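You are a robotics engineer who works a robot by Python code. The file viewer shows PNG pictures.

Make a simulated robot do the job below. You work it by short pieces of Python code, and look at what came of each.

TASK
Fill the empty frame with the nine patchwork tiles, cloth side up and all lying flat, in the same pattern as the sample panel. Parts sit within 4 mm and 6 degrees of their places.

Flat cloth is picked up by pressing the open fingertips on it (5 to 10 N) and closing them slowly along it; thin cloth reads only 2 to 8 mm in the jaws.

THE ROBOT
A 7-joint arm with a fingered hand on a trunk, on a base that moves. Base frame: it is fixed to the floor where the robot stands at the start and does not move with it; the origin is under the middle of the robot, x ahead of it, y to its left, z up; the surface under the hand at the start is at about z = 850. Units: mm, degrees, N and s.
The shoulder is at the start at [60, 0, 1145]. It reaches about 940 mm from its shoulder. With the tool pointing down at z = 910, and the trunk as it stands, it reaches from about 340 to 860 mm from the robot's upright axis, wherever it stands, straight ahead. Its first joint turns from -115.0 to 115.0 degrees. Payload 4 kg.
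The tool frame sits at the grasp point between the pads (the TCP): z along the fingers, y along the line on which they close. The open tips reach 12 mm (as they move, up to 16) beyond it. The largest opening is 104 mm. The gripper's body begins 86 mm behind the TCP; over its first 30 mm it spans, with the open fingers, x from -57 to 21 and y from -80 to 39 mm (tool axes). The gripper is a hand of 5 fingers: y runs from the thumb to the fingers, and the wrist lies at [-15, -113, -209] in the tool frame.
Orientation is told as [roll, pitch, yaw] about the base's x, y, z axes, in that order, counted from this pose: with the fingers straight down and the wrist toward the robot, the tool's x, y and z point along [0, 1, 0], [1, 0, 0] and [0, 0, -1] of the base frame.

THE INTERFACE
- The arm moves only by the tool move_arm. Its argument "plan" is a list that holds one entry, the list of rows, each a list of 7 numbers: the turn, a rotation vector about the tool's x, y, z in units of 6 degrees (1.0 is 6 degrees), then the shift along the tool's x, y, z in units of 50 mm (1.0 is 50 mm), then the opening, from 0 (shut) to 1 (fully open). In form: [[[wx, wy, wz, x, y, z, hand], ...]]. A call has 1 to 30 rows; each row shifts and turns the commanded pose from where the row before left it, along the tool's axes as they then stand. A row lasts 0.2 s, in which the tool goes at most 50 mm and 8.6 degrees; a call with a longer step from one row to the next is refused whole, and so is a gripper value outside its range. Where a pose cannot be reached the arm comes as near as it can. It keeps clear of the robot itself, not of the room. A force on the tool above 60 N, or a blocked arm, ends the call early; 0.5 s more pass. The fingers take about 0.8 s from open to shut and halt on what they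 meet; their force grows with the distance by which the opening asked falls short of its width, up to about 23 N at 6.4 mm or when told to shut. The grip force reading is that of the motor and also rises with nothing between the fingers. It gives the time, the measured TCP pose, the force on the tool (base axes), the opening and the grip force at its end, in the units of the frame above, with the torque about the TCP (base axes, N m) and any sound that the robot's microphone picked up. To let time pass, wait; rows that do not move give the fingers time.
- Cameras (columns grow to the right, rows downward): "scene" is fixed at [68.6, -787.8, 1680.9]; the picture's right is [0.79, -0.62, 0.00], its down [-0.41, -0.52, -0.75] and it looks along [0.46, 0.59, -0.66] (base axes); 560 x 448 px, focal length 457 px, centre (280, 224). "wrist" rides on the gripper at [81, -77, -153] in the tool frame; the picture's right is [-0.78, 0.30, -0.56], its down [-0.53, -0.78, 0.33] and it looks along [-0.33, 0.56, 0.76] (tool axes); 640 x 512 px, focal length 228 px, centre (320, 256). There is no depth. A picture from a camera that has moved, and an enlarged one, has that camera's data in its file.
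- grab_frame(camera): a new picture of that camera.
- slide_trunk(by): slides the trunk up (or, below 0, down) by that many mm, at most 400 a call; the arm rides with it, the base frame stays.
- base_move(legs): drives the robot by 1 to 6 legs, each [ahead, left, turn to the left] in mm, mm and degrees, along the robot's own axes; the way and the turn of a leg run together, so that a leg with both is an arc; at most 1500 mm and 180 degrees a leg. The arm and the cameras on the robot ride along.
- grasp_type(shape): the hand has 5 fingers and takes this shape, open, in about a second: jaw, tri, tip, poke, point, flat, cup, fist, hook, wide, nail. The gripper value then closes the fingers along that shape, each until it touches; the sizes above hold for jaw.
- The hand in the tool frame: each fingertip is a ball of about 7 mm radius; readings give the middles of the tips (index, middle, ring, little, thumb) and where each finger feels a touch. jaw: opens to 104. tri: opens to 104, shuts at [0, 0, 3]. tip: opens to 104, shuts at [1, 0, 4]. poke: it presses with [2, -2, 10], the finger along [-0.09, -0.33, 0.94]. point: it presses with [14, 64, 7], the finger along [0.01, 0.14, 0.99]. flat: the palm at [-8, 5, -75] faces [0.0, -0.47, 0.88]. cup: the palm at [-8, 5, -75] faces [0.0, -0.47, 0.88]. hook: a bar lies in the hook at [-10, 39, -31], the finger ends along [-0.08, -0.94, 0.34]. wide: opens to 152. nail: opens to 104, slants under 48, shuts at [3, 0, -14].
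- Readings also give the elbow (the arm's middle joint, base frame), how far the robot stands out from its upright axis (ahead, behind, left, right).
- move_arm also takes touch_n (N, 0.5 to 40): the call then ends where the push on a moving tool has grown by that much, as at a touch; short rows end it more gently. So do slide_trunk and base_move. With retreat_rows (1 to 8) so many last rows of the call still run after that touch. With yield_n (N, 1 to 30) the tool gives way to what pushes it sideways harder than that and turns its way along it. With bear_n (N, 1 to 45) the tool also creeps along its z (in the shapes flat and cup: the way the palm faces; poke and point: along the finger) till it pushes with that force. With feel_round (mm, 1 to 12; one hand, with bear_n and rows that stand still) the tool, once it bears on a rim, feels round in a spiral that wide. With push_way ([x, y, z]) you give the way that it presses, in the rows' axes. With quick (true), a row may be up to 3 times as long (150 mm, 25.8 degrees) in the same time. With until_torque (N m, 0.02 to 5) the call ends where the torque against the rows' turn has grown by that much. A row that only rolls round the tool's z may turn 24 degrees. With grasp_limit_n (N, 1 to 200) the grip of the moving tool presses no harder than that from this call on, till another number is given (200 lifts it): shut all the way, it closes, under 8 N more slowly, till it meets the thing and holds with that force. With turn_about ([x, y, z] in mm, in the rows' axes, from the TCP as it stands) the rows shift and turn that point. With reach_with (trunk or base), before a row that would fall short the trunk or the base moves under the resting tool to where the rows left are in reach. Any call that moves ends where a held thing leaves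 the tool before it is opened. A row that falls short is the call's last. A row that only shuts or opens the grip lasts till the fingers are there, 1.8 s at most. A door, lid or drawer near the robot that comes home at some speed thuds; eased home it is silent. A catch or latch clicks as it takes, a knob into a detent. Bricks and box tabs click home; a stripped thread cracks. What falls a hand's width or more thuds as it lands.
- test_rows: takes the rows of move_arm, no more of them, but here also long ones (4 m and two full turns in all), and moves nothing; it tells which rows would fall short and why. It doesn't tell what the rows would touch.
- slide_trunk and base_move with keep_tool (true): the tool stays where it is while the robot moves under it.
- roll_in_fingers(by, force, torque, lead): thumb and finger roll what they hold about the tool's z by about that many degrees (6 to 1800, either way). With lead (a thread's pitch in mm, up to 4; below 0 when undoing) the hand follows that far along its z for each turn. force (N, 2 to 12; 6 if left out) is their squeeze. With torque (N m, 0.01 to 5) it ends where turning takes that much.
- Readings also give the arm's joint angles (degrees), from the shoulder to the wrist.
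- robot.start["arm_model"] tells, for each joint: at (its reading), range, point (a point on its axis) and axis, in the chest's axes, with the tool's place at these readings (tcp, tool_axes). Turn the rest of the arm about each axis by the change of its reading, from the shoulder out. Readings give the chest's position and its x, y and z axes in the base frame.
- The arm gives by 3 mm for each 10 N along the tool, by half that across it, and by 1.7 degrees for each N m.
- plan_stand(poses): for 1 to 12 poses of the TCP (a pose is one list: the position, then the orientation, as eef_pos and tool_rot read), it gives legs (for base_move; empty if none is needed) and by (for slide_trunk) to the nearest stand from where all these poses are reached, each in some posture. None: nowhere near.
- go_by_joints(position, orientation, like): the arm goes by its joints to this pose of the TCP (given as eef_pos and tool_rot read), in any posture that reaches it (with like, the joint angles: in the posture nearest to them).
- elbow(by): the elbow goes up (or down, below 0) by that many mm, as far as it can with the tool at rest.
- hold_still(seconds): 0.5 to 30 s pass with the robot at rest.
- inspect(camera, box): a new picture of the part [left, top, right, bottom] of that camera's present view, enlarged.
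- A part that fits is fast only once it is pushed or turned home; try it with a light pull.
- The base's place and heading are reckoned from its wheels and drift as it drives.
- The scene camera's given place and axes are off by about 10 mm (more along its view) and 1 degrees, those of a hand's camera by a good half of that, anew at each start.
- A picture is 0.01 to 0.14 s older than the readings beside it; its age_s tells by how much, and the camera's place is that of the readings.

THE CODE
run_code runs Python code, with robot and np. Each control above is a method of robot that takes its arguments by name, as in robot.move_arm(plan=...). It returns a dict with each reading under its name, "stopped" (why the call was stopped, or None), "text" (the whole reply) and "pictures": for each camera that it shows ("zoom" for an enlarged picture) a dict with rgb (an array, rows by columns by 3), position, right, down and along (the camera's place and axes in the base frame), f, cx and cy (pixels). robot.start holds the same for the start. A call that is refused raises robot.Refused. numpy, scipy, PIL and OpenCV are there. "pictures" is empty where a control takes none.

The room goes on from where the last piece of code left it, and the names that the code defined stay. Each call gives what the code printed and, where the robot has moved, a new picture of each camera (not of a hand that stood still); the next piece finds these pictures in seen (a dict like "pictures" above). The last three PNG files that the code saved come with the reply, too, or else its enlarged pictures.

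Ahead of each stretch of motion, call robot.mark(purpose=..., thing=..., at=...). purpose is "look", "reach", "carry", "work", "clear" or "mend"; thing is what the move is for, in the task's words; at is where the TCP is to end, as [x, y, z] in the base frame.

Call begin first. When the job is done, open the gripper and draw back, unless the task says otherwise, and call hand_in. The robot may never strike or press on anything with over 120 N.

Request:
begin()

```text
The code runs in /workdir/runs/start0.
time_s: 0.0
eef_pos: [526.4, 176.4, 1152.3]
tool_rot: [-0.2, 0.2, 0.0]
wrist_force: [0.0, 0.7, -0.5]
moment: [-0.02, 0.01, 0.01]
finger_gap: 103.7
grip_force: 0.0
shape: jaw
fingertips: [[5.9, 58.1, 3.4], [-11.1, 58.4, 4.8], [-27.5, 58.9, -0.2], [-42.7, 56.4, -19.8], [-0.1, -59.1, 2.5]]
joint angles: [-8.8, 10.3, 17.7, 101.4, -30.0, 38.1, 44.1]
elbow: [123.7, 10.2, 1488.9]
trunk travel left (down, up): [-725.0, 265.0]
robot x, y, heading: [-0.0, -0.7, 0.0]
stands out: [602.0, 276.0, 276.0, 276.0]
chest position: [0.7, 1.3, 1145.2]
chest axes: [[1.0, 0.0, -0.001], [0.0, 1.0, -0.001], [0.001, 0.001, 1.0]]
at 0 s; pictures: scene, wrist
```

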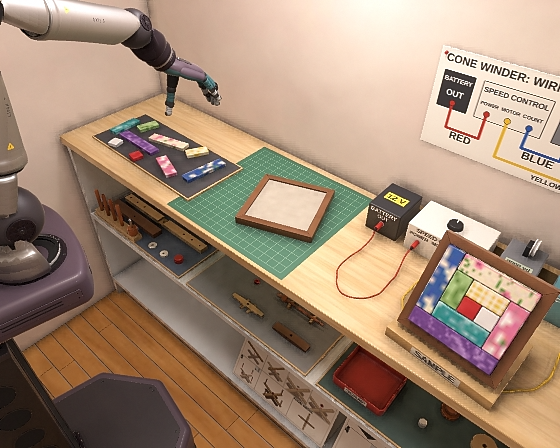

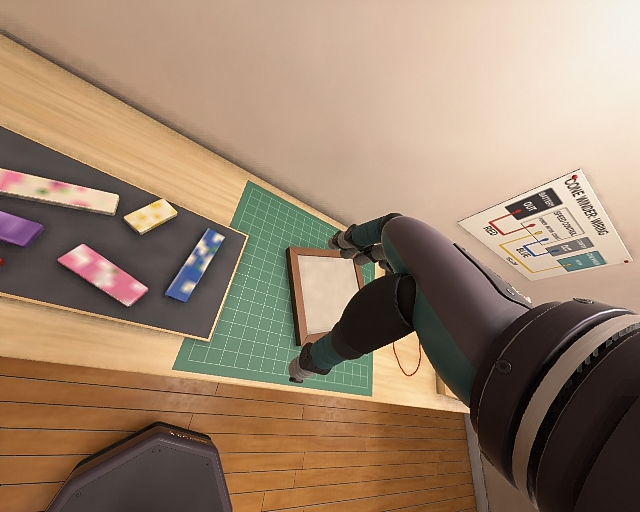

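```python
from PIL import Image
import json
print(robot.start.keys())
print(robot.start['arm_model'])
for k,v in robot.start['pictures'].items():
    print(k,{a:(b if a!='rgb' else b.shape) for a,b in v.items()})
z1=robot.inspect(camera='scene',box=[85,100,250,210])
z2=robot.inspect(camera='scene',box=[395,220,560,400])
z3=robot.inspect(camera='scene',box=[220,160,350,260])
for z in (z1,z2,z3):
    print({a:(b if a!='rgb' else b.shape) for a,b in z['pictures']['zoom'].items()})
```

```text
dict_keys(['stopped', 'text', 'time_s', 'eef_pos', 'tool_rot', 'wrist_force', 'moment', 'finger_gap', 'grip_force', 'shape', 'fingertips', 'joint angles', 'elbow', 'trunk travel left (down, up)', 'robot x, y, heading', 'stands out', 'chest position', 'chest axes', 'pictures', 'arm_model'])
{'at': [-8.81, 10.28, 17.68, 101.43, -30.02, 38.11, 44.1], 'range': [[-112.0, 112.0], [-18.0, 155.0], [-147.0, 147.0], [2.0, 152.0], [-164.0, 164.0], [-115.0, 115.0], [-172.0, 172.0]], 'point': [[58.9, -1.1, -99.8], [58.8, -1.2, 0.2], [77.2, 1.6, 103.5], [120.2, 8.0, 344.6], [212.9, 56.2, 304.3], [409.9, 158.5, 218.5], [452.1, 158.5, 162.7]], 'axis': [[0.001, 0.001, -1.0], [-0.1531, 0.9882, 0.0009], [0.1753, 0.0263, 0.9842], [-0.4413, 0.8957, 0.0547], [0.8279, 0.4299, -0.3603], [-0.5553, 0.7186, -0.4186], [0.6027, 0.0009, -0.798]], 'slides': [False, False, False, False, False, False, False], 'tcp': [523.6, 173.7, 9.4], 'tool_axes': [[0.0, 1.0, 0.0011], [1.0, 0.0, 0.0011], [0.0011, 0.0011, -1.0]]}
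scene {'position': array([  68.6, -787.8, 1680.9]), 'right': array([ 0.787 , -0.6169,  0.    ]), 'down': array([-0.4086, -0.5214, -0.7491]), 'along': array([ 0.4621,  0.5896, -0.6624]), 'f': 457.3, 'cx': 280.0, 'cy': 224.0, 'age_s': 0.045, 'rgb': (448, 560, 3)}
wrist {'position': array([ 449.9,  258.1, 1305.7]), 'right': array([ 0.2957, -0.776 ,  0.5572]), 'down': array([-0.7774, -0.5345, -0.3316]), 'along': array([ 0.5552, -0.3352, -0.7613]), 'f': 228.4, 'cx': 320.0, 'cy': 256.0, 'age_s': 0.045, 'rgb': (512, 640, 3)}
{'position': array([  68.6, -787.8, 1680.9]), 'right': array([ 0.787 , -0.6169,  0.    ]), 'down': array([-0.4086, -0.5214, -0.7491]), 'along': array([ 0.4621,  0.5896, -0.6624]), 'f': 1552.1, 'cx': 661.8, 'cy': 458.2, 'age_s': 0.045, 'rgb': (448, 560, 3)}
{'position': array([  68.6, -787.8, 1680.9]), 'right': array([ 0.787 , -0.6169,  0.    ]), 'down': array([-0.4086, -0.5214, -0.7491]), 'along': array([ 0.4621,  0.5896, -0.6624]), 'f': 1138.2, 'cx': -136.9, 'cy': 10.0, 'age_s': 0.045, 'rgb': (448, 560, 3)}
{'position': array([  68.6, -787.8, 1680.9]), 'right': array([ 0.787 , -0.6169,  0.    ]), 'down': array([-0.4086, -0.5214, -0.7491]), 'along': array([ 0.4621,  0.5896, -0.6624]), 'f': 1970.0, 'cx': 258.5, 'cy': 284.3, 'age_s': 0.045, 'rgb': (448, 560, 3)}
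at 0 s; pictures: 002_zoom.png, 003_zoom.png, 004_zoom.png
```

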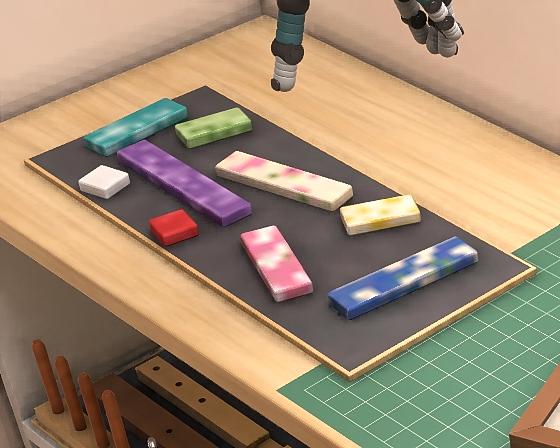

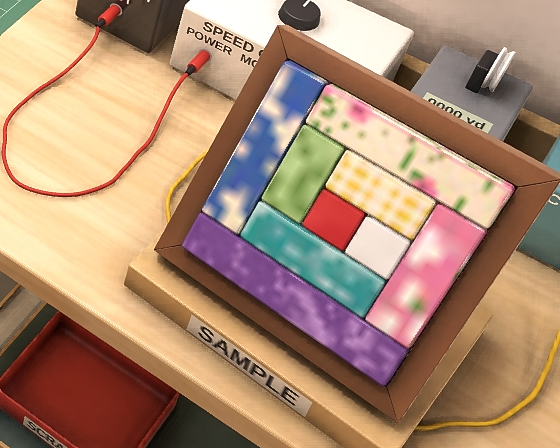

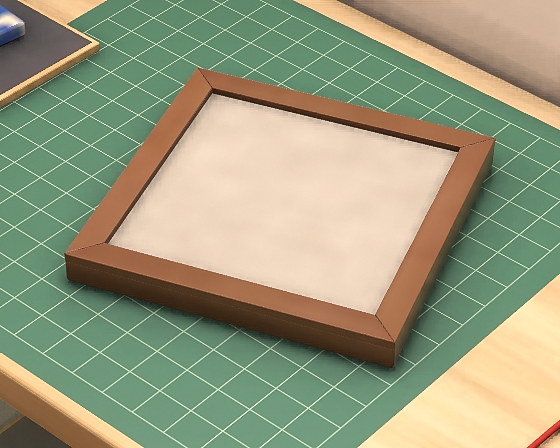

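```python
import cv2, pickle
def unit(v): 
    v=np.array(v,float); return v/np.linalg.norm(v)
def ray(p,u,v):
    return unit(np.array(p['along'])+np.array(p['right'])*(u-p['cx'])/p['f']+np.array(p['down'])*(v-p['cy'])/p['f'])
def hit(p,u,v,z):
    d=ray(p,u,v); o=np.array(p['position'],float)
    return o+d*(z-o[2])/d[2]
def proj(p,X):
    d=np.array(X,float)-np.array(p['position'])
    w=d@np.array(p['along'])
    return np.stack([p['cx']+p['f']*(d@np.array(p['right']))/w, p['cy']+p['f']*(d@np.array(p['down']))/w],-1)
def zoom(cam,box):
    return robot.inspect(camera=cam,box=box)['pictures']['zoom']
def save(p,name,s=2):
    im=p['rgb'] if isinstance(p,dict) else p
    Image.fromarray(im.astype(np.uint8)).resize((int(im.shape[1]*s),int(im.shape[0]*s)),Image.LANCZOS).save(name)
S0=dict(robot.start['pictures'])
a=zoom('scene',[90,110,180,182]); b=zoom('scene',[150,125,240,197]); c=zoom('scene',[228,165,342,256])
save(a,'a.png');save(b,'b.png');save(c,'c.png')
ZA,ZB,ZC=a,b,c
```

```text
at 0 s; pictures: a.png, b.png, c.png
```

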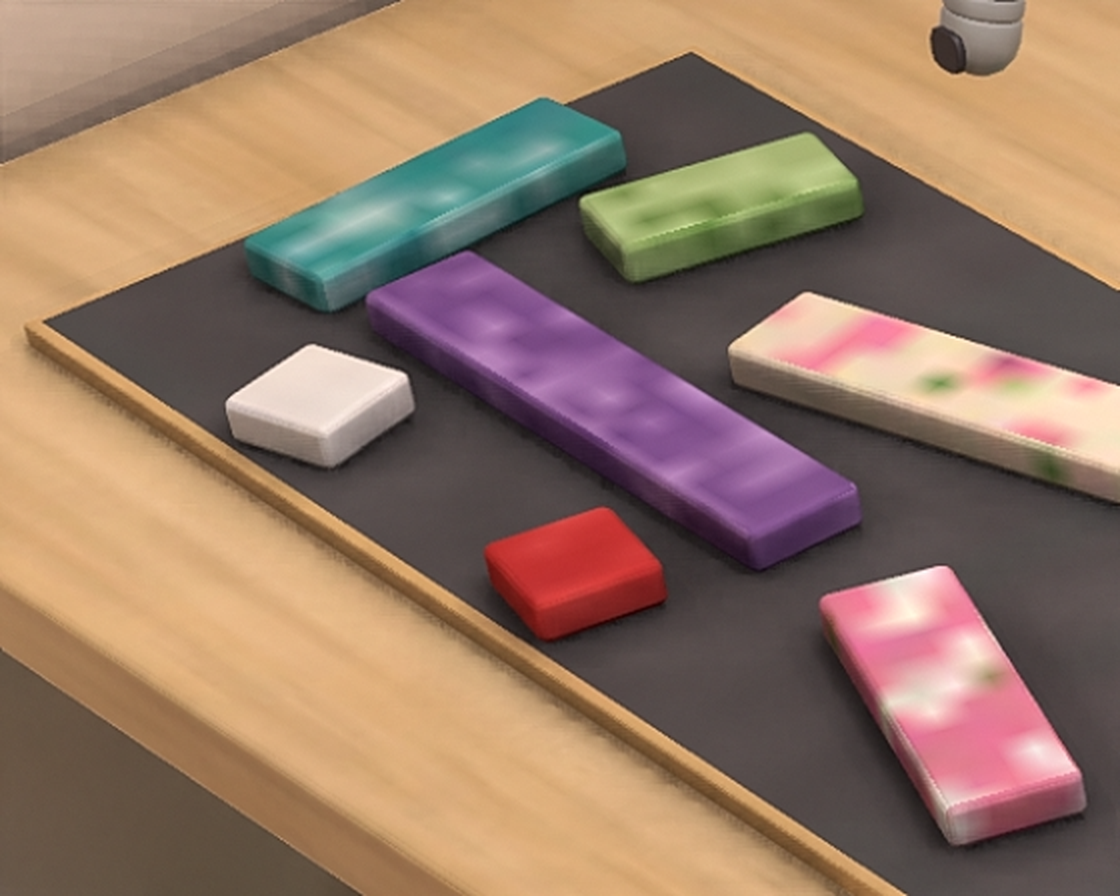

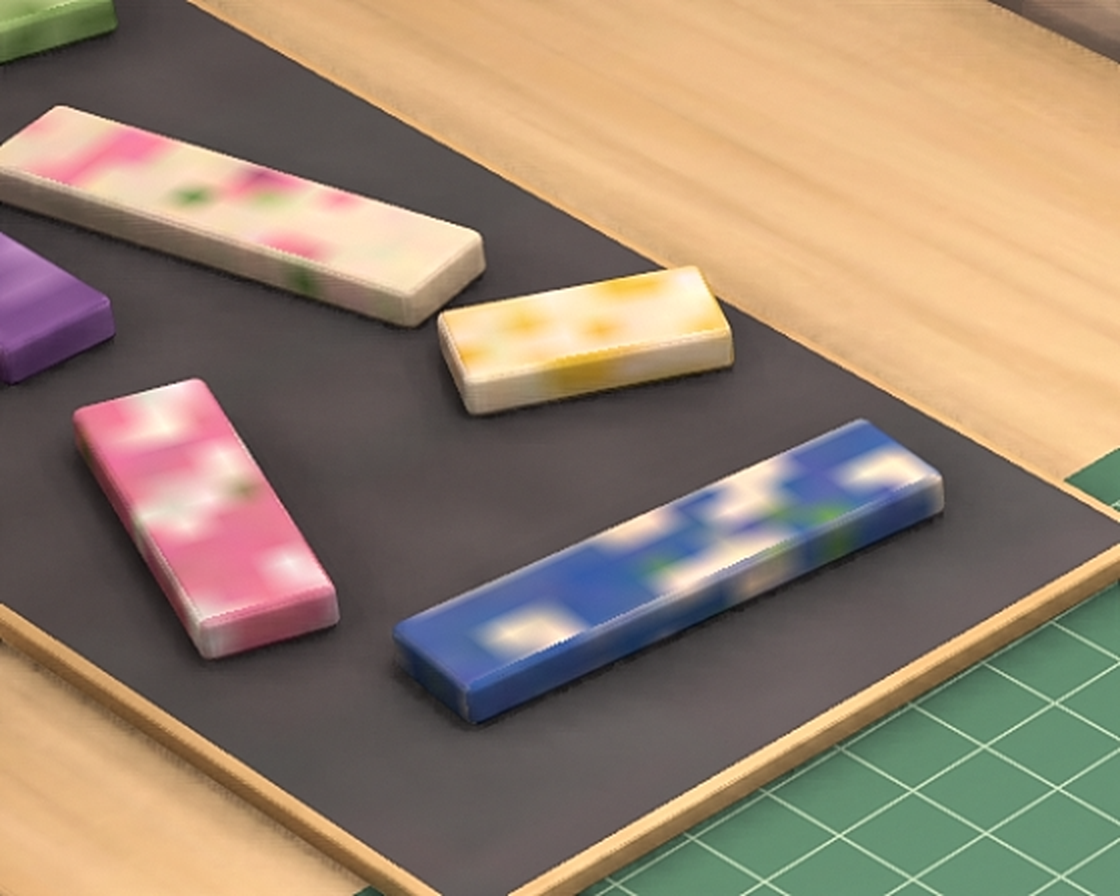

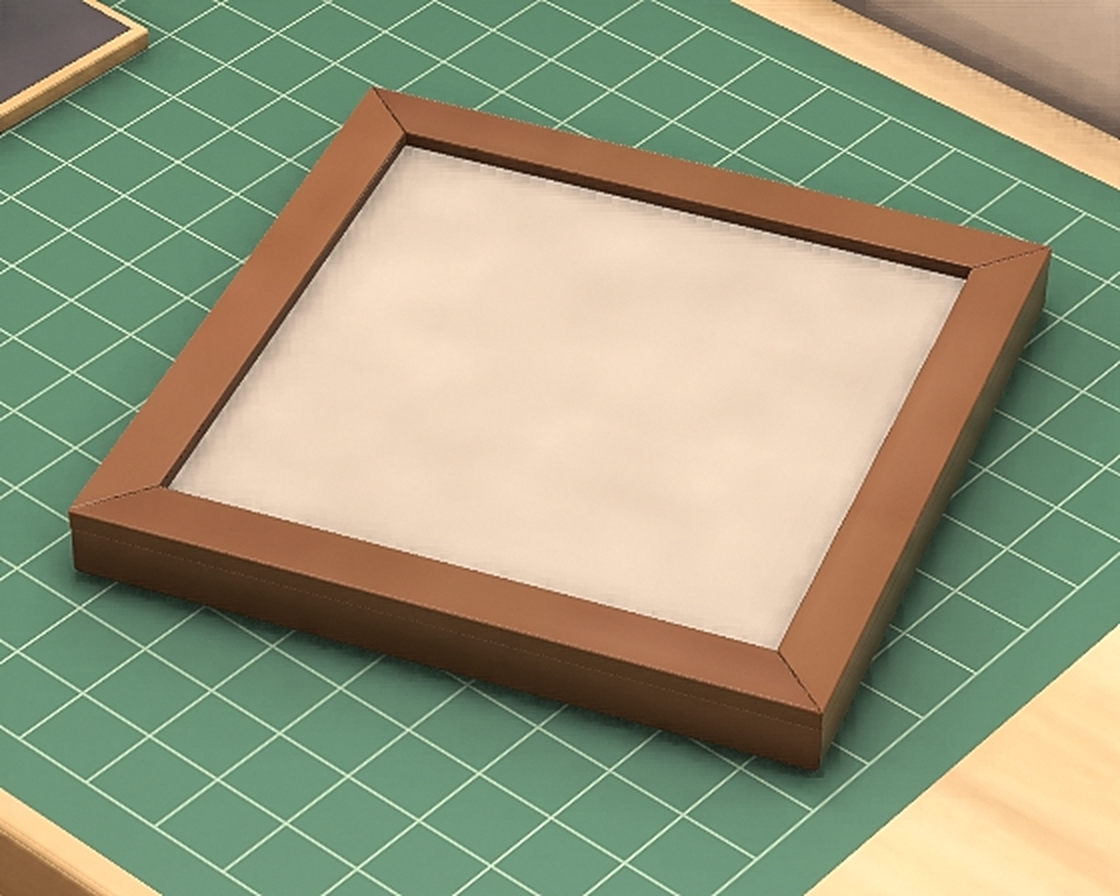

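```python
a=zoom('wrist',[0,130,260,338]); b=zoom('wrist',[240,220,400,348]); c=zoom('scene',[400,225,560,385])
save(a,'a.png');save(b,'b.png');save(c,'c.png')
WA,WB,ZS=a,b,c
print(a['rgb'].shape,b['rgb'].shape,c['rgb'].shape)
```

```text
(512, 640, 3) (512, 640, 3) (448, 560, 3)
at 0 s; pictures: a.png, b.png, c.png
```

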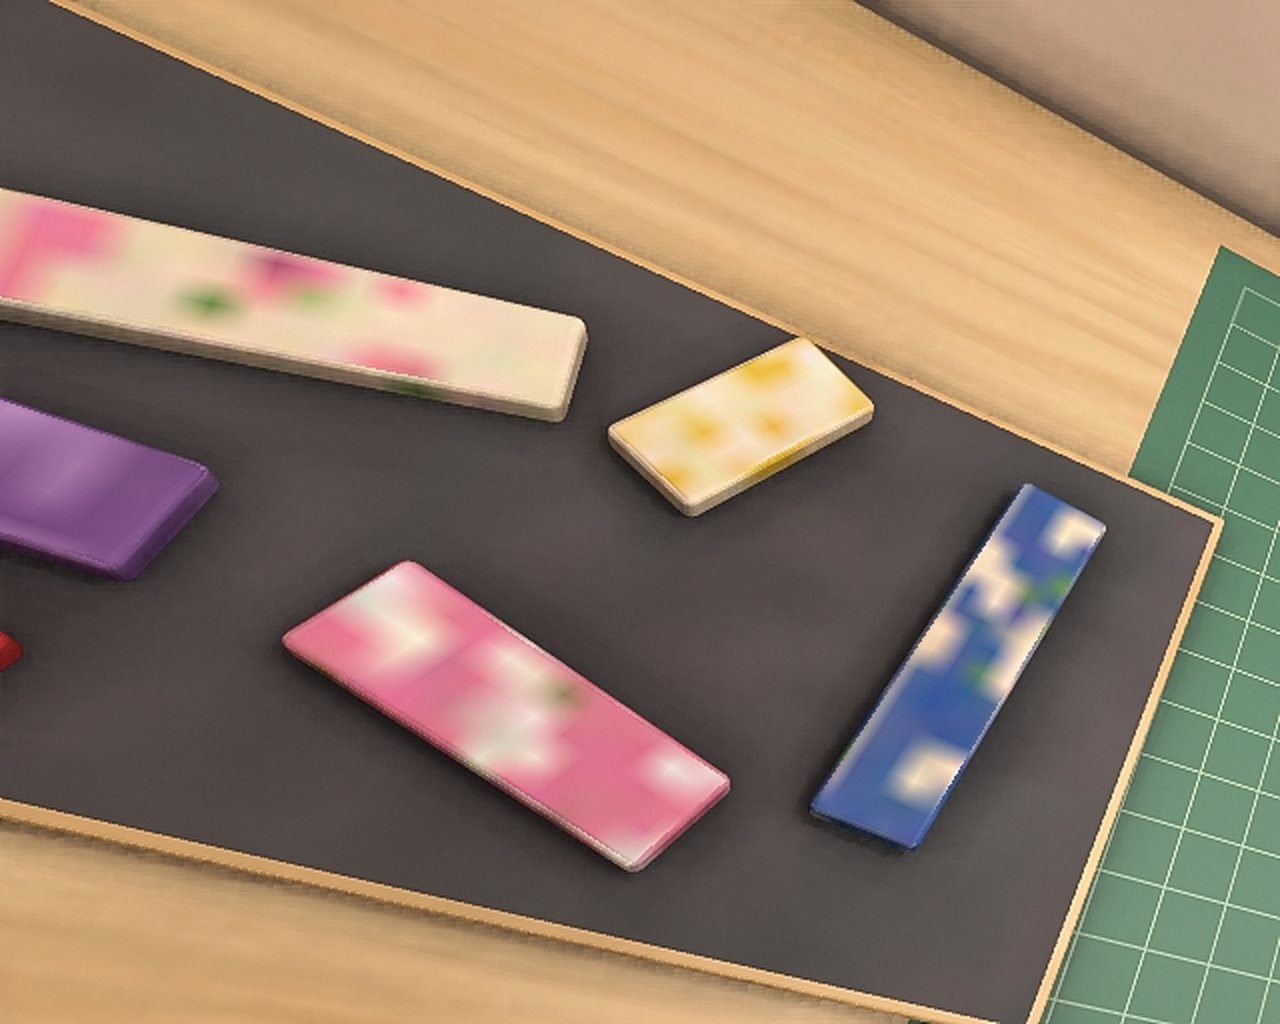

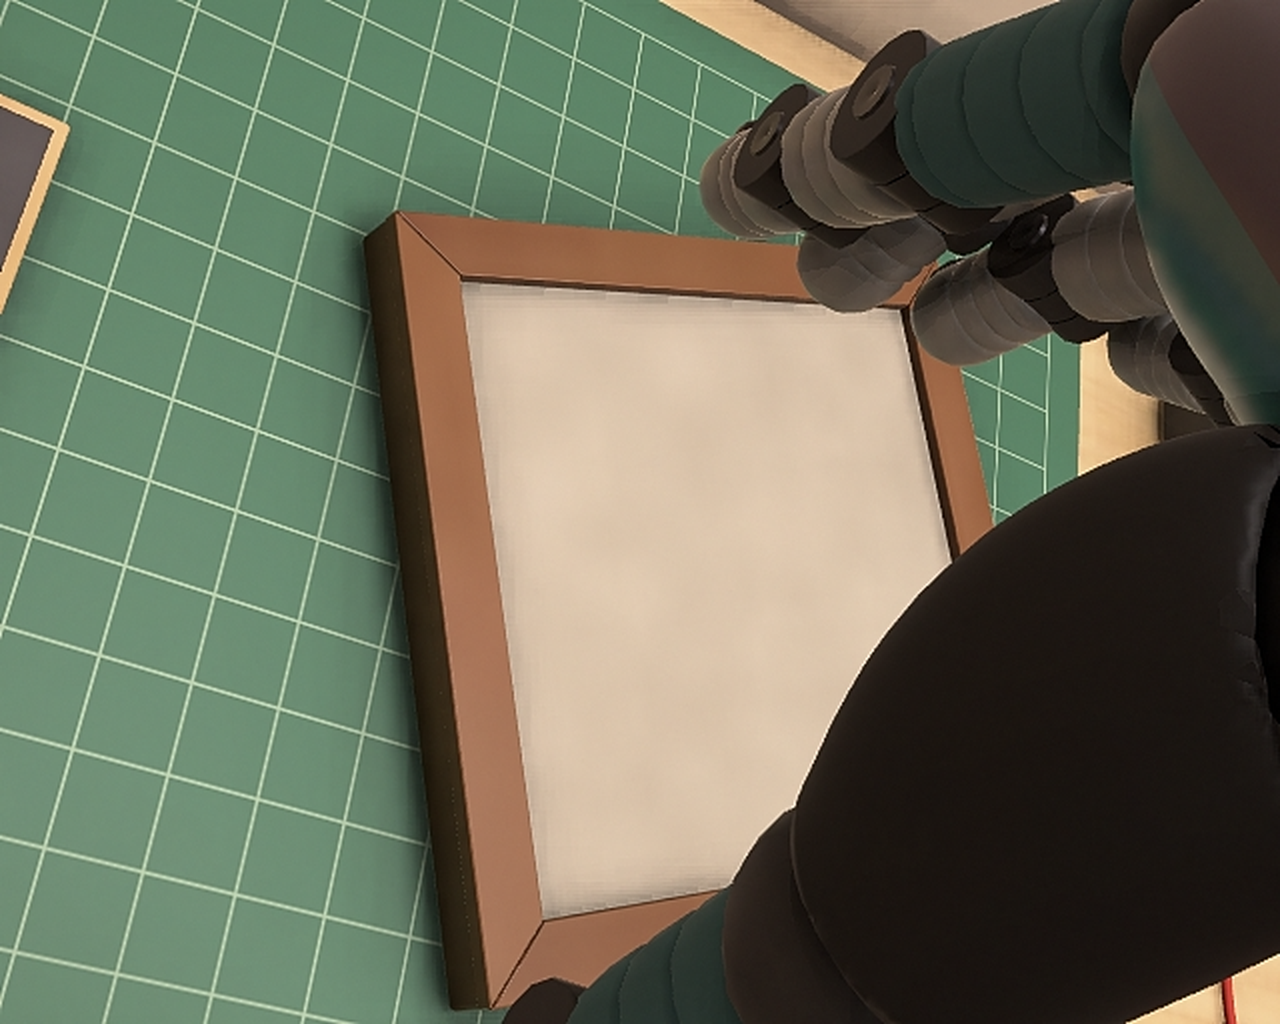

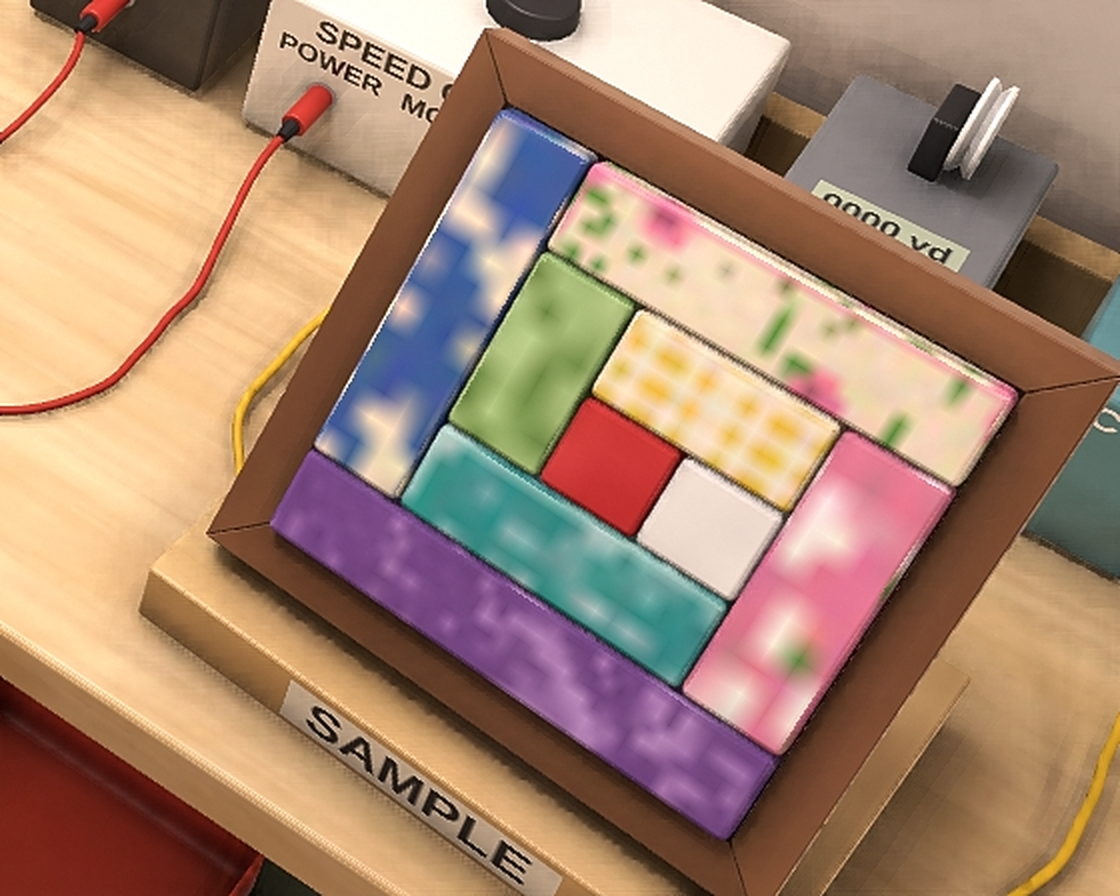

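```python
def tri(obs):
    A=np.zeros((3,3));b=np.zeros(3)
    for p,u,v in obs:
        d=ray(p,u,v);M=np.eye(3)-np.outer(d,d);A+=M;b+=M@np.array(p['position'])
    X=np.linalg.solve(A,b)
    return X,[round(float(np.linalg.norm(np.cross(X-np.array(p['position']),ray(p,u,v)))),1) for p,u,v in obs]
np.set_printoptions(precision=1,suppress=True,linewidth=150)
pairs={'A':((ZC,376,87),(WB,399,211)),'a':((ZC,405,133),(WB,462,276)),'d':((ZC,163,486),(WB,543,921)),'D':((ZC,70,511),(WB,490,1008)),'b':((ZC,972,268),(WB,908,307)),"D'":((ZC,75,571),(WB,451,1007)),
'trayc':((ZC,147,31),(WB,68,126)),
'blue1':((ZB,862,419),(WA,1028,484)),'blue2':((ZB,942,476),(WA,1106,524)),'blue3':((ZB,468,690),(WA,916,846)),'blue4':((ZB,393,632),(WA,812,808)),
'pink1':((ZB,200,378),(WA,410,560)),'pink2':((ZB,74,413),(WA,283,638)),'pink3':((ZB,203,624),(WA,632,866)),'pink4':((ZB,335,590),(WA,729,779))}
for k,(o1,o2) in pairs.items():
    print(k,*tri([(o1[0],o1[1]/2,o1[2]/2),(o2[0],o2[1]/2,o2[2]/2)]))
for z in (870,875):
    P=[hit(ZC,u/2,v/2,z) for u,v in [(376,87),(1050,247),(822,712),(70,511),(405,133),(972,268),(779,651),(163,486)]]
    print(np.array(P)); print([np.linalg.norm(P[i]-P[(i+1)%4]).round(1) for i in range(4)],[np.linalg.norm(P[4+i]-P[4+(i+1)%4]).round(1) for i in range(4)])
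```

```text
A [745.2 145.3 866.7] [1.4, 1.4]
a [737.6 119.8 867.3] [1.0, 1.0]
d [581.7  26.3 868.7] [1.4, 1.4]
D [555.5  33.2 869. ] [1.0, 1.0]
b [832.  -35.7 864.6] [0.6, 0.6]
D' [556.   33.1 847. ] [0.4, 0.4]
trayc [719.2 235.2 850. ] [1.7, 1.7]
blue1 [676.  305.4 866.4] [2.1, 2.1]
blue2 [679.9 273.6 864.2] [1.9, 1.9]
blue3 [537.1 262.4 868.4] [1.6, 1.6]
blue4 [534.2 295.  868.3] [2.1, 2.1]
pink1 [547.6 420.8 872.1] [2.4, 2.4]
pink2 [514.7 426.2 872.1] [2.3, 2.3]
pink3 [497.9 323.9 870.7] [2.2, 2.2]
pink4 [531.4 319.3 868.7] [2.1, 2.1]
[[ 744.3  142.3  870. ]
 [ 852.9  -47.1  870. ]
 [ 666.6 -157.8  870. ]
 [ 556.1   32.3  870. ]
 [ 736.7  117.3  870. ]
 [ 827.7  -40.3  870. ]
 [ 673.3 -132.7  870. ]
 [ 582.5   25.2  870. ]]
[np.float64(218.3), np.float64(216.7), np.float64(220.0), np.float64(218.0)] [np.float64(182.0), np.float64(180.0), np.float64(182.2), np.float64(179.6)]
[[ 740.1  136.6  875. ]
 [ 848.1  -51.6  875. ]
 [ 662.9 -161.7  875. ]
 [ 553.1   27.3  875. ]
 [ 732.6  111.7  875. ]
 [ 823.   -44.9  875. ]
 [ 669.5 -136.7  875. ]
 [ 579.3   20.2  875. ]]
[np.float64(217.0), np.float64(215.4), np.float64(218.6), np.float64(216.7)] [np.float64(180.9), np.float64(178.9), np.float64(181.0), np.float64(178.5)]
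at 0 s; pictures: none, as the robot has not moved
```

```python
T={'teal':[(ZA,245,243),(ZA,545,97),(ZA,625,135),(ZA,325,282)],
'green':[(ZA,580,199),(ZA,812,132),(ZA,860,180),(ZA,630,249)],
'purple':[(ZA,470,251),(ZA,858,486),(ZA,755,537),(ZA,366,296)],
'white':[(ZA,225,403),(ZA,312,344),(ZA,410,374),(ZA,325,434)],
'red':[(ZA,484,549),(ZA,606,507),(ZA,664,568),(ZA,542,610)],
'cream':[(ZA,806,292),(ZB,484,234),(ZB,410,294),(ZA,727,346)],
'pink':[(ZA,947,566),(ZA,1082,775),(ZA,950,811),(ZA,819,600)],
'yellow':[(ZB,438,314),(ZB,697,266),(ZB,732,330),(ZB,470,381)],
'blue':[(ZB,393,632),(ZB,862,419),(ZB,942,476),(ZB,468,690)]}
rough={}
for k,c in T.items():
    P=np.array([hit(p,u/2,v/2,868) for p,u,v in c])
    L=(P[1]-P[0]+P[2]-P[3])/2; W=(P[3]-P[0]+P[2]-P[1])/2
    rough[k]=(P.mean(0),np.degrees(np.arctan2(L[1],L[0])))
    print(k,P.mean(0),'L',np.linalg.norm(L).round(1),'W',np.linalg.norm(W).round(1),'ang',rough[k][1].round(1))
# tray corners, table edge, walls
for n,(p,u,v) in {'tray1':(ZA,26,327),'tray2':(ZA,691,52),'tray3':(ZC,147,31)}.items(): print(n,hit(p,u/2,v/2,855))
s=S0['scene']
for u,v in [(61,137),(163,92),(200,232),(400,372),(300,157),(230,123)]: print((u,v),hit(s,u,v,850))
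# sample homography
src=np.float32([(506,108),(1020,393),(733,842),(271,523)]);dst=np.float32([(0,0),(180,0),(180,180),(0,180)])
H=cv2.getPerspectiveTransform(src/2,dst*4+80)
Image.fromarray(cv2.warpPerspective(ZS['rgb'].astype(np.uint8),H,(880,880),flags=cv2.INTER_CUBIC)).save('a.png')
```

```text
teal [530.  692.5 868. ] L 105.5 W 35.9 ang 14.3
green [593.3 641.6 868. ] L 69.4 W 34.4 ang -4.1
purple [520.7 561.4 868. ] L 181.1 W 33.3 ang -80.6
white [459.1 609.9 868. ] L 34.1 W 34.8 ang 25.7
red [477.6 488.9 868. ] L 33.6 W 36.2 ang -1.8
cream [600.9 502.  868. ] L 145.1 W 33.2 ang -66.0
pink [526.7 376.2 868. ] L 106.6 W 33.7 ang -99.5
yellow [644.7 388.  868. ] L 69.6 W 34.4 ang -17.9
blue [608.1 282.9 868. ] L 140.9 W 33.6 ang 3.2
tray1 [414.3 713.8 855. ]
tray2 [631.4 746.1 855. ]
tray3 [717.4 229.9 855. ]
(61, 137) [329.  785.2 850. ]
(163, 92) [773.8 884.4 850. ]
(200, 232) [458.9  59.  850. ]
(400, 372) [ 561.1 -550.   850. ]
(300, 157) [905.1 172.9 850. ]
(230, 123) [848.2 503.3 850. ]
at 0 s; pictures: a.png
```

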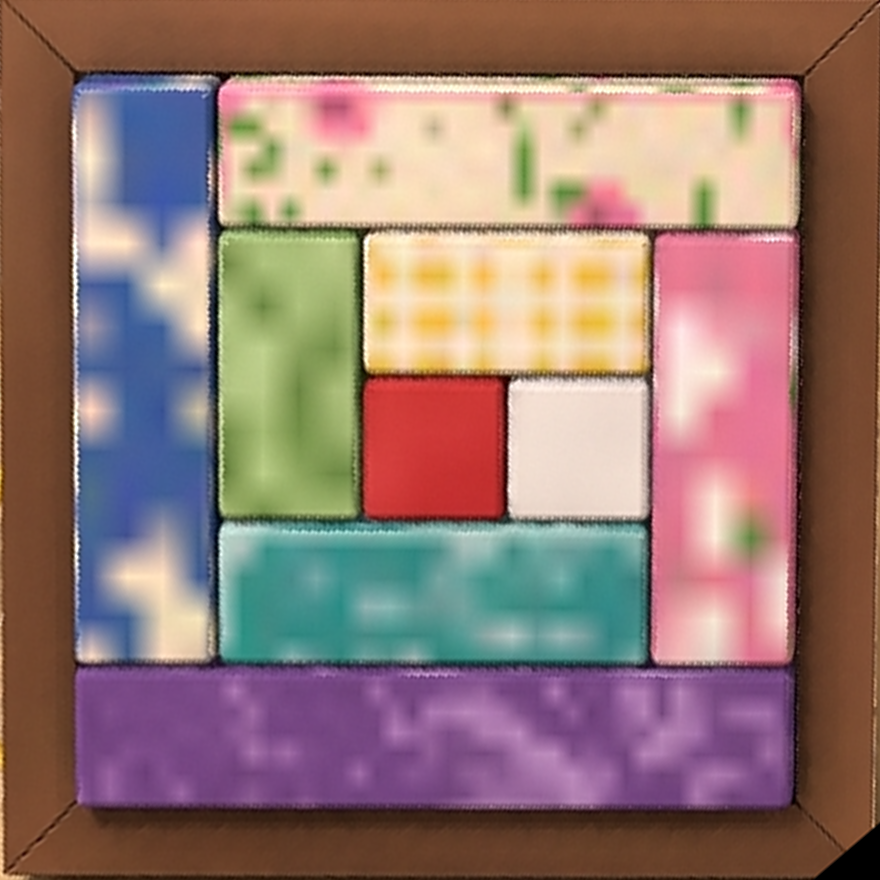

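```python
from scipy.spatial.transform import Rotation as Rot
from scipy.optimize import least_squares
R0=np.array([[0,1,0],[1,0,0],[0,0,-1.]]).T
def Rof(rpy): return Rot.from_euler('xyz',rpy,degrees=True).as_matrix()@R0
def rpyof(R): return Rot.from_matrix(R@R0.T).as_euler('xyz',degrees=True)
FC=np.array([705,-8.]);FA=30.8
def cell(c,r):
    u=np.array([np.cos(np.radians(FA)),np.sin(np.radians(FA))]);rt=np.array([u[1],-u[0]])
    return FC+36.2*((c-2)*rt+(2-r)*u)
cells={'purple':(2,4),'blue':(0,1.5),'cream':(2.5,0),'pink':(4,2),'teal':(2,3),'green':(1,1.5),'yellow':(2.5,1),'white':(3,2),'red':(2,2)}
gy={'purple':(9.4,30.8),'blue':(-86.8,-59.2),'cream':(24,30.8),'pink':(-9.5,-59.2),'teal':(104.3,30.8),'green':(-4.1,30.8),'yellow':(72.1,30.8),'white':(25.7,30.8),'red':(-1.8,30.8)}
poses=[]
for k in gy:
    poses.append((k+' pick',[*rough[k][0][:2],875,0,0,gy[k][0]]))
    poses.append((k+' put',[*cell(*cells[k]),885,0,0,gy[k][1]]))
print(robot.plan_stand(poses=[[float(x) for x in p] for n,p in poses[:12]])['text'])
AM=robot.start['arm_model']
def fk(q,chest):
    p=np.array(AM['tcp'],float);R=np.array(AM['tool_axes']).T
    el=np.array(AM['point'][3],float)
    for i in range(6,-1,-1):
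        Q=Rot.from_rotvec(unit(AM['axis'][i])*np.radians(q[i]-AM['at'][i])).as_matrix();o=np.array(AM['point'][i])
        p=o+Q@(p-o);R=Q@R
        if i<3: el=o+Q@(el-o)
    return p+chest,R,el+chest
lo,hi=np.array(AM['range']).T
def ik(pose,chest,q0):
    Rt=Rof(pose[3:])
    def f(q):
        p,R,el=fk(q,chest)
        return np.r_[p-pose[:3],200*Rot.from_matrix(R@Rt.T).as_rotvec(),1.0*((q-(lo+hi)/2)/((hi-lo)/2))**3]
    s=least_squares(f,np.clip(q0,lo+1,hi-1),bounds=(lo,hi))
    return s.x,np.linalg.norm(s.fun[:6]),fk(s.x,chest)[2]
for base in [(70,220,1145),(60,300,1145)]:
    print(base)
    for n,p in poses:
        q,e,el=ik(np.array(p),np.array(base),np.array(AM['at']))
        print(n,q,round(e,1),el)
```

```text
legs: [[150.0, 150.0, 0.0]]
by: 0.0
(70, 220, 1145)
purple pick [ -21.2   51.6   33.5  105.6 -104.7   42.3  120.4] 0.0 [ 384.3  317.9 1362.8]
purple put [ 57.4  60.8  31.1  78.3  15.   34.8 -86.1] 0.0 [ 293.2  -38.9 1315.6]
blue pick [-57.6  70.  -56.6  90.1  21.9  52.1  93.3] 0.0 [ 304.8  496.4 1265.2]
blue put [-22.5  61.  -44.5  91.   17.7  18.1  46.9] 0.0 [ 411.5  335.5 1315.3]
cream pick [-31.   47.   -0.3 102.   34.5  -7.  -28.7] 0.0 [ 347.9  350.5 1384.1]
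cream put [ 41.7  72.6  35.8  53.6  -1.2  40.2 -64.8] 0.0 [ 377.9   -3.6 1249.9]
pink pick [  17.3   58.4   54.7  123.4 -119.2   60.9  126.2] 0.0 [ 413.1  129.8 1328.8]
pink put [  1.3  66.4 -35.2  68.1  11.   23.8  40.7] 0.0 [ 449.4  211.4 1285.4]
teal pick [-14.3  72.9  49.2  68.3 -18.   37.  -62.3] 0.0 [ 452.8  301.5 1248.6]
teal put [ 54.   62.9  32.6  74.6  10.8  34.4 -80.1] 0.0 [ 311.9  -33.3 1304.6]
green pick [-58.   58.7 -13.   77.2 -41.3  30.2  90.8] 0.0 [ 286.9  472.3 1327.5]
green put [ 49.   63.   35.2  76.4   5.2  29.3 -70.8] 0.0 [ 333.1  -16.8 1304.1]
yellow pick [ 26.6  67.   51.   88.3 -22.   27.2 -58.1] 0.0 [ 416.8   74.7 1282.2]
yellow put [ 45.9  69.6  34.8  60.1   2.3  38.5 -69.3] 0.0 [ 357.   -17.  1266.9]
white pick [ -18.8   56.1   45.1  108.7 -113.7   45.7  114. ] 0.0 [ 403.6  312.3 1340.6]
white put [ 49.2  69.1  33.4  60.4   5.5  40.5 -74.4] 0.0 [ 342.2  -29.  1269.9]
red pick [  -7.    54.5   48.2  119.1 -110.8   59.4  132.4] 0.0 [ 411.3  253.3 1348.8]
red put [ 50.2  65.1  33.9  70.2   6.7  34.6 -74.4] 0.0 [ 331.7  -25.5 1292.3]
(60, 300, 1145)
purple pick [   3.9   58.3   51.6  114.9 -118.6   51.6  115.6] 0.0 [ 415.8  278.1 1329.2]
purple put [ 57.1  67.3  27.1  61.1  15.4  47.1 -88.4] 0.0 [ 293.7   27.5 1280.3]
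blue pick [-50.1  70.3 -58.2  93.   24.6  45.4  83.5] 0.0 [ 330.   551.5 1263.6]
blue put [ -8.8  61.  -39.1  84.7  14.9  16.9  40.5] 0.0 [ 421.   345.5 1315.3]
cream pick [-12.3  45.4  10.  107.3  17.9  -9.5 -25.6] 0.0 [ 361.9  351.7 1391.3]
cream put [ 41.6  81.3  36.3  32.3  -1.6  54.4 -69.9] 0.0 [ 377.4   69.1 1198.2]
pink pick [  36.7   62.6   59.7  127.3 -127.2   59.6  116.3] 0.0 [ 368.   113.1 1306.1]
pink put [ 13.8  70.4 -29.1  55.    7.3  27.8  36.5] 0.0 [ 438.8  219.9 1262.8]
teal pick [ -1.6  71.4  53.2  78.9 -21.9  36.2 -65. ] 0.0 [ 450.2  307.8 1257.2]
teal put [ 54.3  69.4  29.7  57.6  11.1  46.6 -83.2] 0.0 [ 309.9   32.8 1268.3]
green pick [-60.4  55.4 -24.9  89.7 -31.9  16.9  83. ] 0.0 [ 260.9  549.2 1344.2]
green put [ 50.6  68.3  32.7  62.    7.   40.5 -76.4] 0.0 [ 325.    47.4 1274.6]
yellow pick [ 36.4  69.1  53.5  86.6 -21.9  33.7 -66.6] 0.0 [ 381.8  104.7 1270.3]
yellow put [ 46.4  77.8  35.   40.5   1.1  51.8 -73.2] 0.0 [ 354.5   51.  1219.4]
white pick [   2.2   62.1   57.4  119.3 -124.5   52.5  109.3] 0.0 [ 427.6  287.  1309.4]
white put [ 49.3  78.1  33.9  39.1   3.   54.6 -76.8] 0.0 [ 342.2   39.3 1217.3]
red pick [  14.2   59.8   57.2  127.6 -122.1   63.6  126.8] 0.0 [ 411.9  224.6 1321.4]
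red put [ 51.1  71.8  32.1  53.2   6.8  46.8 -78.1] 0.0 [ 327.6   40.  1254.2]
at 0 s; pictures: scene, wrist
```

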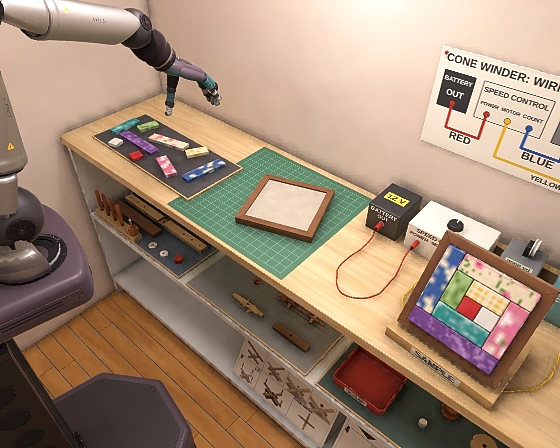

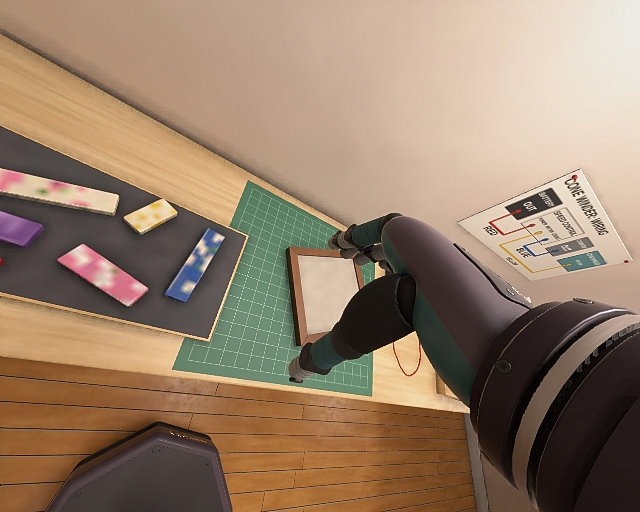

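```python
import time
t=time.time()
def cover(cam,box,s):
    W,Hh=(560,448) if cam=='scene' else (640,512)
    w,h=W/s,Hh/s
    nx=max(1,int(np.ceil((box[2]-box[0]-w)/(w*0.85)))+1);ny=max(1,int(np.ceil((box[3]-box[1]-h)/(h*0.85)))+1)
    xs=np.linspace(box[0],box[2]-w,nx) if nx>1 else [(box[0]+box[2]-w)/2]
    ys=np.linspace(box[1],box[3]-h,ny) if ny>1 else [(box[1]+box[3]-h)/2]
    out=[]
    for y in ys:
        for x in xs:
            x0=int(round(min(max(x,0),W-w)));y0=int(round(min(max(y,0),Hh-h)))
            out.append(zoom(cam,[x0,y0,int(round(x0+w)),int(round(y0+h))]))
    return out
V={}
V['s0']=cover('scene',[88,110,372,282],5.6)
print(time.time()-t,len(V['s0']))
V['w0']=cover('wrist',[0,150,380,400],4)
print(time.time()-t,len(V['w0']))
print({a:(b if a!='rgb' else b.shape) for a,b in V['w0'][0].items()})
save(V['w0'][4],'a.png')
```

```text
8.288984060287476 12
15.272981882095337 9
{'position': array([ 449.9,  258.1, 1305.7]), 'right': array([ 0.3, -0.8,  0.6]), 'down': array([-0.8, -0.5, -0.3]), 'along': array([ 0.6, -0.3, -0.8]), 'f': 913.7, 'cx': 1280.0, 'cy': 424.0, 'age_s': 0.045, 'rgb': (512, 640, 3)}
at 0 s; pictures: a.png
```

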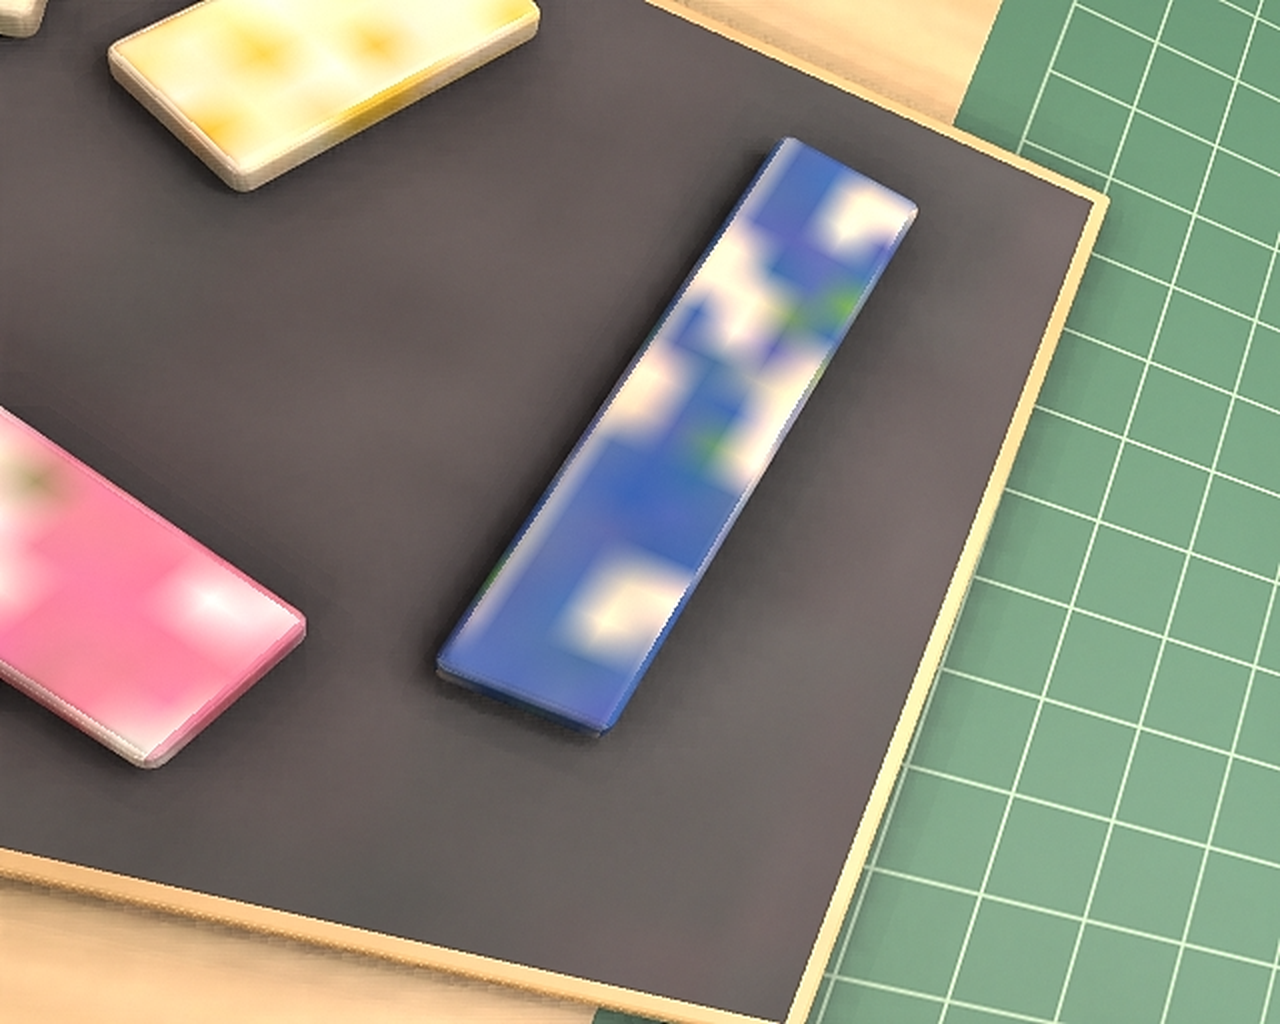

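```python
robot.mark(purpose='reach',thing='purple tile',at=[586,386,1152])
r=robot.base_move(legs=[[60,210,0]])
print(r['text'])
```

```text
time_s: 2.1
eef_pos: [586.9, 384.4, 1152.9]
tool_rot: [-0.1, 0.2, -0.2]
wrist_force: [-0.4, -1.0, -0.3]
moment: [0.0, 0.03, 0.01]
finger_gap: 103.7
grip_force: 0.1
shape: jaw
fingertips: [[5.9, 58.1, 3.4], [-11.1, 58.4, 4.8], [-27.5, 58.9, -0.2], [-42.7, 56.4, -19.8], [-0.1, -59.1, 2.5]]
joint angles: [-8.8, 10.3, 17.7, 101.3, -30.0, 38.2, 44.0]
elbow: [179.2, 218.5, 1487.7]
trunk travel left (down, up): [-725.0, 265.0]
robot x, y, heading: [61.6, 208.8, -0.3]
stands out: [602.0, 276.0, 276.0, 276.0]
chest position: [60.2, 211.2, 1145.1]
chest axes: [[1.0, -0.0038, -0.0011], [0.0038, 1.0, -0.0012], [0.0011, 0.0012, 1.0]]
at 2 s; pictures: scene, wrist
```

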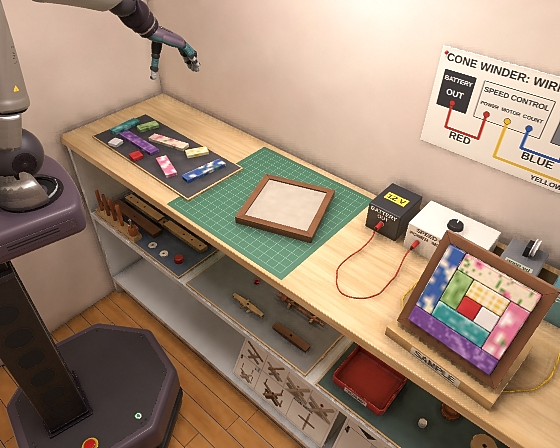

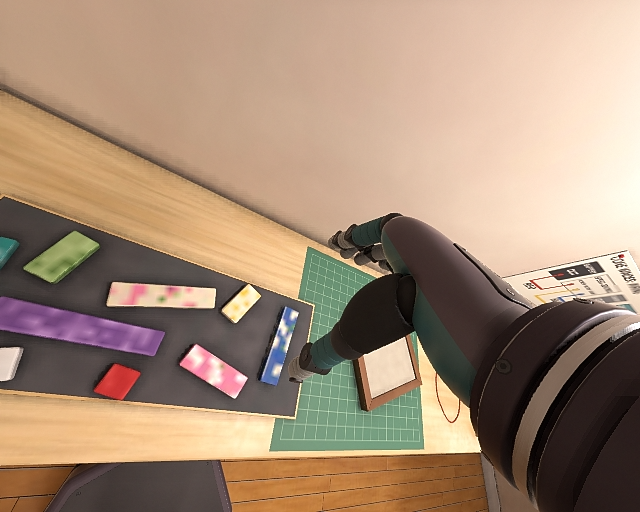

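```python
V['w1']=cover('wrist',[0,215,440,455],4)
RD={'w0':robot.start,'w1':r}
lib=r'''
import numpy as np, cv2
from scipy.ndimage import map_coordinates, gaussian_filter
from scipy.spatial.transform import Rotation as Rot
from scipy.optimize import least_squares
from PIL import Image
def rv(w): return Rot.from_rotvec(np.radians(w)).as_matrix()
def Rz(a):
    a=np.radians(a);return np.array([[np.cos(a),-np.sin(a),0],[np.sin(a),np.cos(a),0],[0,0,1]])
def campose(p):
    M=np.array([p['right'],p['down'],p['along']],float).T
    U,_,Vt=np.linalg.svd(M)
    return np.array(p['position'],float),U@Vt
def corr(C,d):
    o,R=C; return o+R@np.array(d[:3]),R@rv(d[3:6])
def nproj(C,X):
    q=(np.asarray(X)-C[0])@C[1]; return q[...,:2]/q[...,2:3]
def topix(p,n): return n*p['f']+np.array([p['cx'],p['cy']])
def box_edges(c,R,dims,rho,o):
    """silhouette edges of a rounded box seen from o: dict key->(P0,P1)"""
    h=np.array(dims)/2-rho; ol=R.T@(o-c); out={}
    for ax in range(3):
        a,b=[i for i in range(3) if i!=ax]
        for sa in (-1,1):
            for sb in (-1,1):
                fa=sa*ol[a]>h[a]+rho; fb=sb*ol[b]>h[b]+rho
                if fa!=fb: out[(ax,sa,sb)]=box_edge(c,R,dims,rho,o,(ax,sa,sb))
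    return out
def box_edge(c,R,dims,rho,o,key):
    ax,sa,sb=key; h=np.array(dims)/2-rho; ol=R.T@(o-c)
    a,b=[i for i in range(3) if i!=ax]
    e=np.zeros(3);e[a]=sa*h[a];e[b]=sb*h[b]
    v=ol-e; n=np.zeros(3); n[a]=-v[b];n[b]=v[a]; n/=np.linalg.norm(n)
    if n[a]*sa+n[b]*sb<0: n=-n
    p0=e+rho*n;p1=p0.copy();p0[ax]=-h[ax];p1[ax]=h[ax]
    return c+R@p0,c+R@p1
def smooth(p):
    if '_s' not in p: p['_s']=gaussian_filter(p['rgb'].astype(np.float32),(0.8,0.8,0))
    return p['_s']
def find_edge(pics,C,P0,P1,rad_mm,step=3.,kind='edge',trim=2.,ok=None,thr=4.):
    """returns normalised image points of the strongest edge near the segment"""
    Ln=np.linalg.norm(P1-P0)
    if Ln<2*trim+0.5: return np.zeros((0,2))
    ts=np.linspace(trim/Ln,1-trim/Ln,max(2,int(Ln/step)))
    X=P0+ts[:,None]*(P1-P0); dep=(X-C[0])@C[1][:,2]
    m=dep>20
    if ok is not None: m&=ok(X)
    X=X[m];dep=dep[m]
    if len(X)==0: return np.zeros((0,2))
    N=nproj(C,X); d=nproj(C,X+(P1-P0)/Ln)-N; d/=np.linalg.norm(d,axis=1)[:,None]; nn=np.c_[-d[:,1],d[:,0]]
    best=np.full(len(X),-1);mar=np.full(len(X),0.)
    for i,p in enumerate(pics):
        u=topix(p,N);Hh,W=p['rgb'].shape[:2]
        mg=np.min([u[:,0],W-u[:,0],u[:,1],Hh-u[:,1]],0)-rad_mm*p['f']/dep-3
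        s=mg>mar;best[s]=i;mar[s]=mg[s]
    out=[]
    for j in np.where(best>=0)[0]:
        p=pics[best[j]];im=smooth(p);u=topix(p,N[j]);rp=max(2.5,rad_mm*p['f']/dep[j])
        ss=np.arange(-rp-1,rp+1.01,0.5)
        pts=u+ss[:,None,None]*nn[j]+np.array([-2,-1,0,1,2.])[None,:,None]*d[j]
        pr=np.stack([map_coordinates(im[...,c],[pts[...,1]-.5,pts[...,0]-.5],order=1,mode='nearest').mean(1) for c in range(3)],1)
        if kind=='edge':
            g=np.linalg.norm(pr[2:]-pr[:-2],axis=1);s2=ss[1:-1]
        else:
            g=pr[1:-1].mean(1);g=g-np.median(g) if rp>5 else g-g.min();s2=ss[1:-1]
        k=np.argmax(g)
        if k==0 or k==len(g)-1 or g[k]<thr: continue
        den=g[k-1]-2*g[k]+g[k+1]; off=0.5*(g[k-1]-g[k+1])/den if den<0 else 0
        uu=u+(s2[k]+0.5*off)*nn[j]
        out.append((uu-np.array([p['cx'],p['cy']]))/p['f'])
    return np.array(out).reshape(-1,2)
def line_res(C,P0,P1,N):
    """distance (mm, at the segment's range) of rays N from the segment's line"""
    d=np.c_[N,np.ones(len(N))]@C[1].T; e=(P1-P0)/np.linalg.norm(P1-P0)
    n=np.cross(d,e); n/=np.linalg.norm(n,axis=1)[:,None]
    return n@(P0-C[0])
def ortho(pics,C,z,cen,ang,size,res=0.25):
    nx,ny=int(size[0]/res),int(size[1]/res)
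    a=(np.arange(nx)+.5)*res-size[0]/2;b=size[1]/2-(np.arange(ny)+.5)*res
    A,B=np.meshgrid(a,b);u=Rz(ang)[:,0];rt=-Rz(ang)[:,1]
    X=np.array([cen[0],cen[1],z])+A[...,None]*rt+B[...,None]*u
    N=nproj(C,X);out=np.zeros((ny,nx,3),np.uint8);mar=np.zeros((ny,nx))
    for p in pics:
        q=topix(p,N);Hh,W=p['rgb'].shape[:2]
        mg=np.min([q[...,0],W-q[...,0],q[...,1],Hh-q[...,1]],0)
        if mg.max()<=0: continue
        im=cv2.remap(p['rgb'].astype(np.uint8),(q[...,0]-.5).astype(np.float32),(q[...,1]-.5).astype(np.float32),cv2.INTER_CUBIC)
        s=mg>mar;out[s]=im[s];mar[s]=mg[s]
    return out
'''
open('vlib.py','w').write(lib); exec(lib)
ims=[ortho(V[k],campose(V[k][0]),848,(690,10),9.5,(520,480),0.8) for k in ('s0','w0','w1')]
save(np.hstack(ims),'a.png',1)
ims=[ortho(V[k],campose(V[k][0]),868,(560,480),9.5,(560,300),0.5) for k in ('s0','w1')]
save(np.vstack(ims),'b.png',1)
```

```text
at 2 s; pictures: a.png, b.png
```

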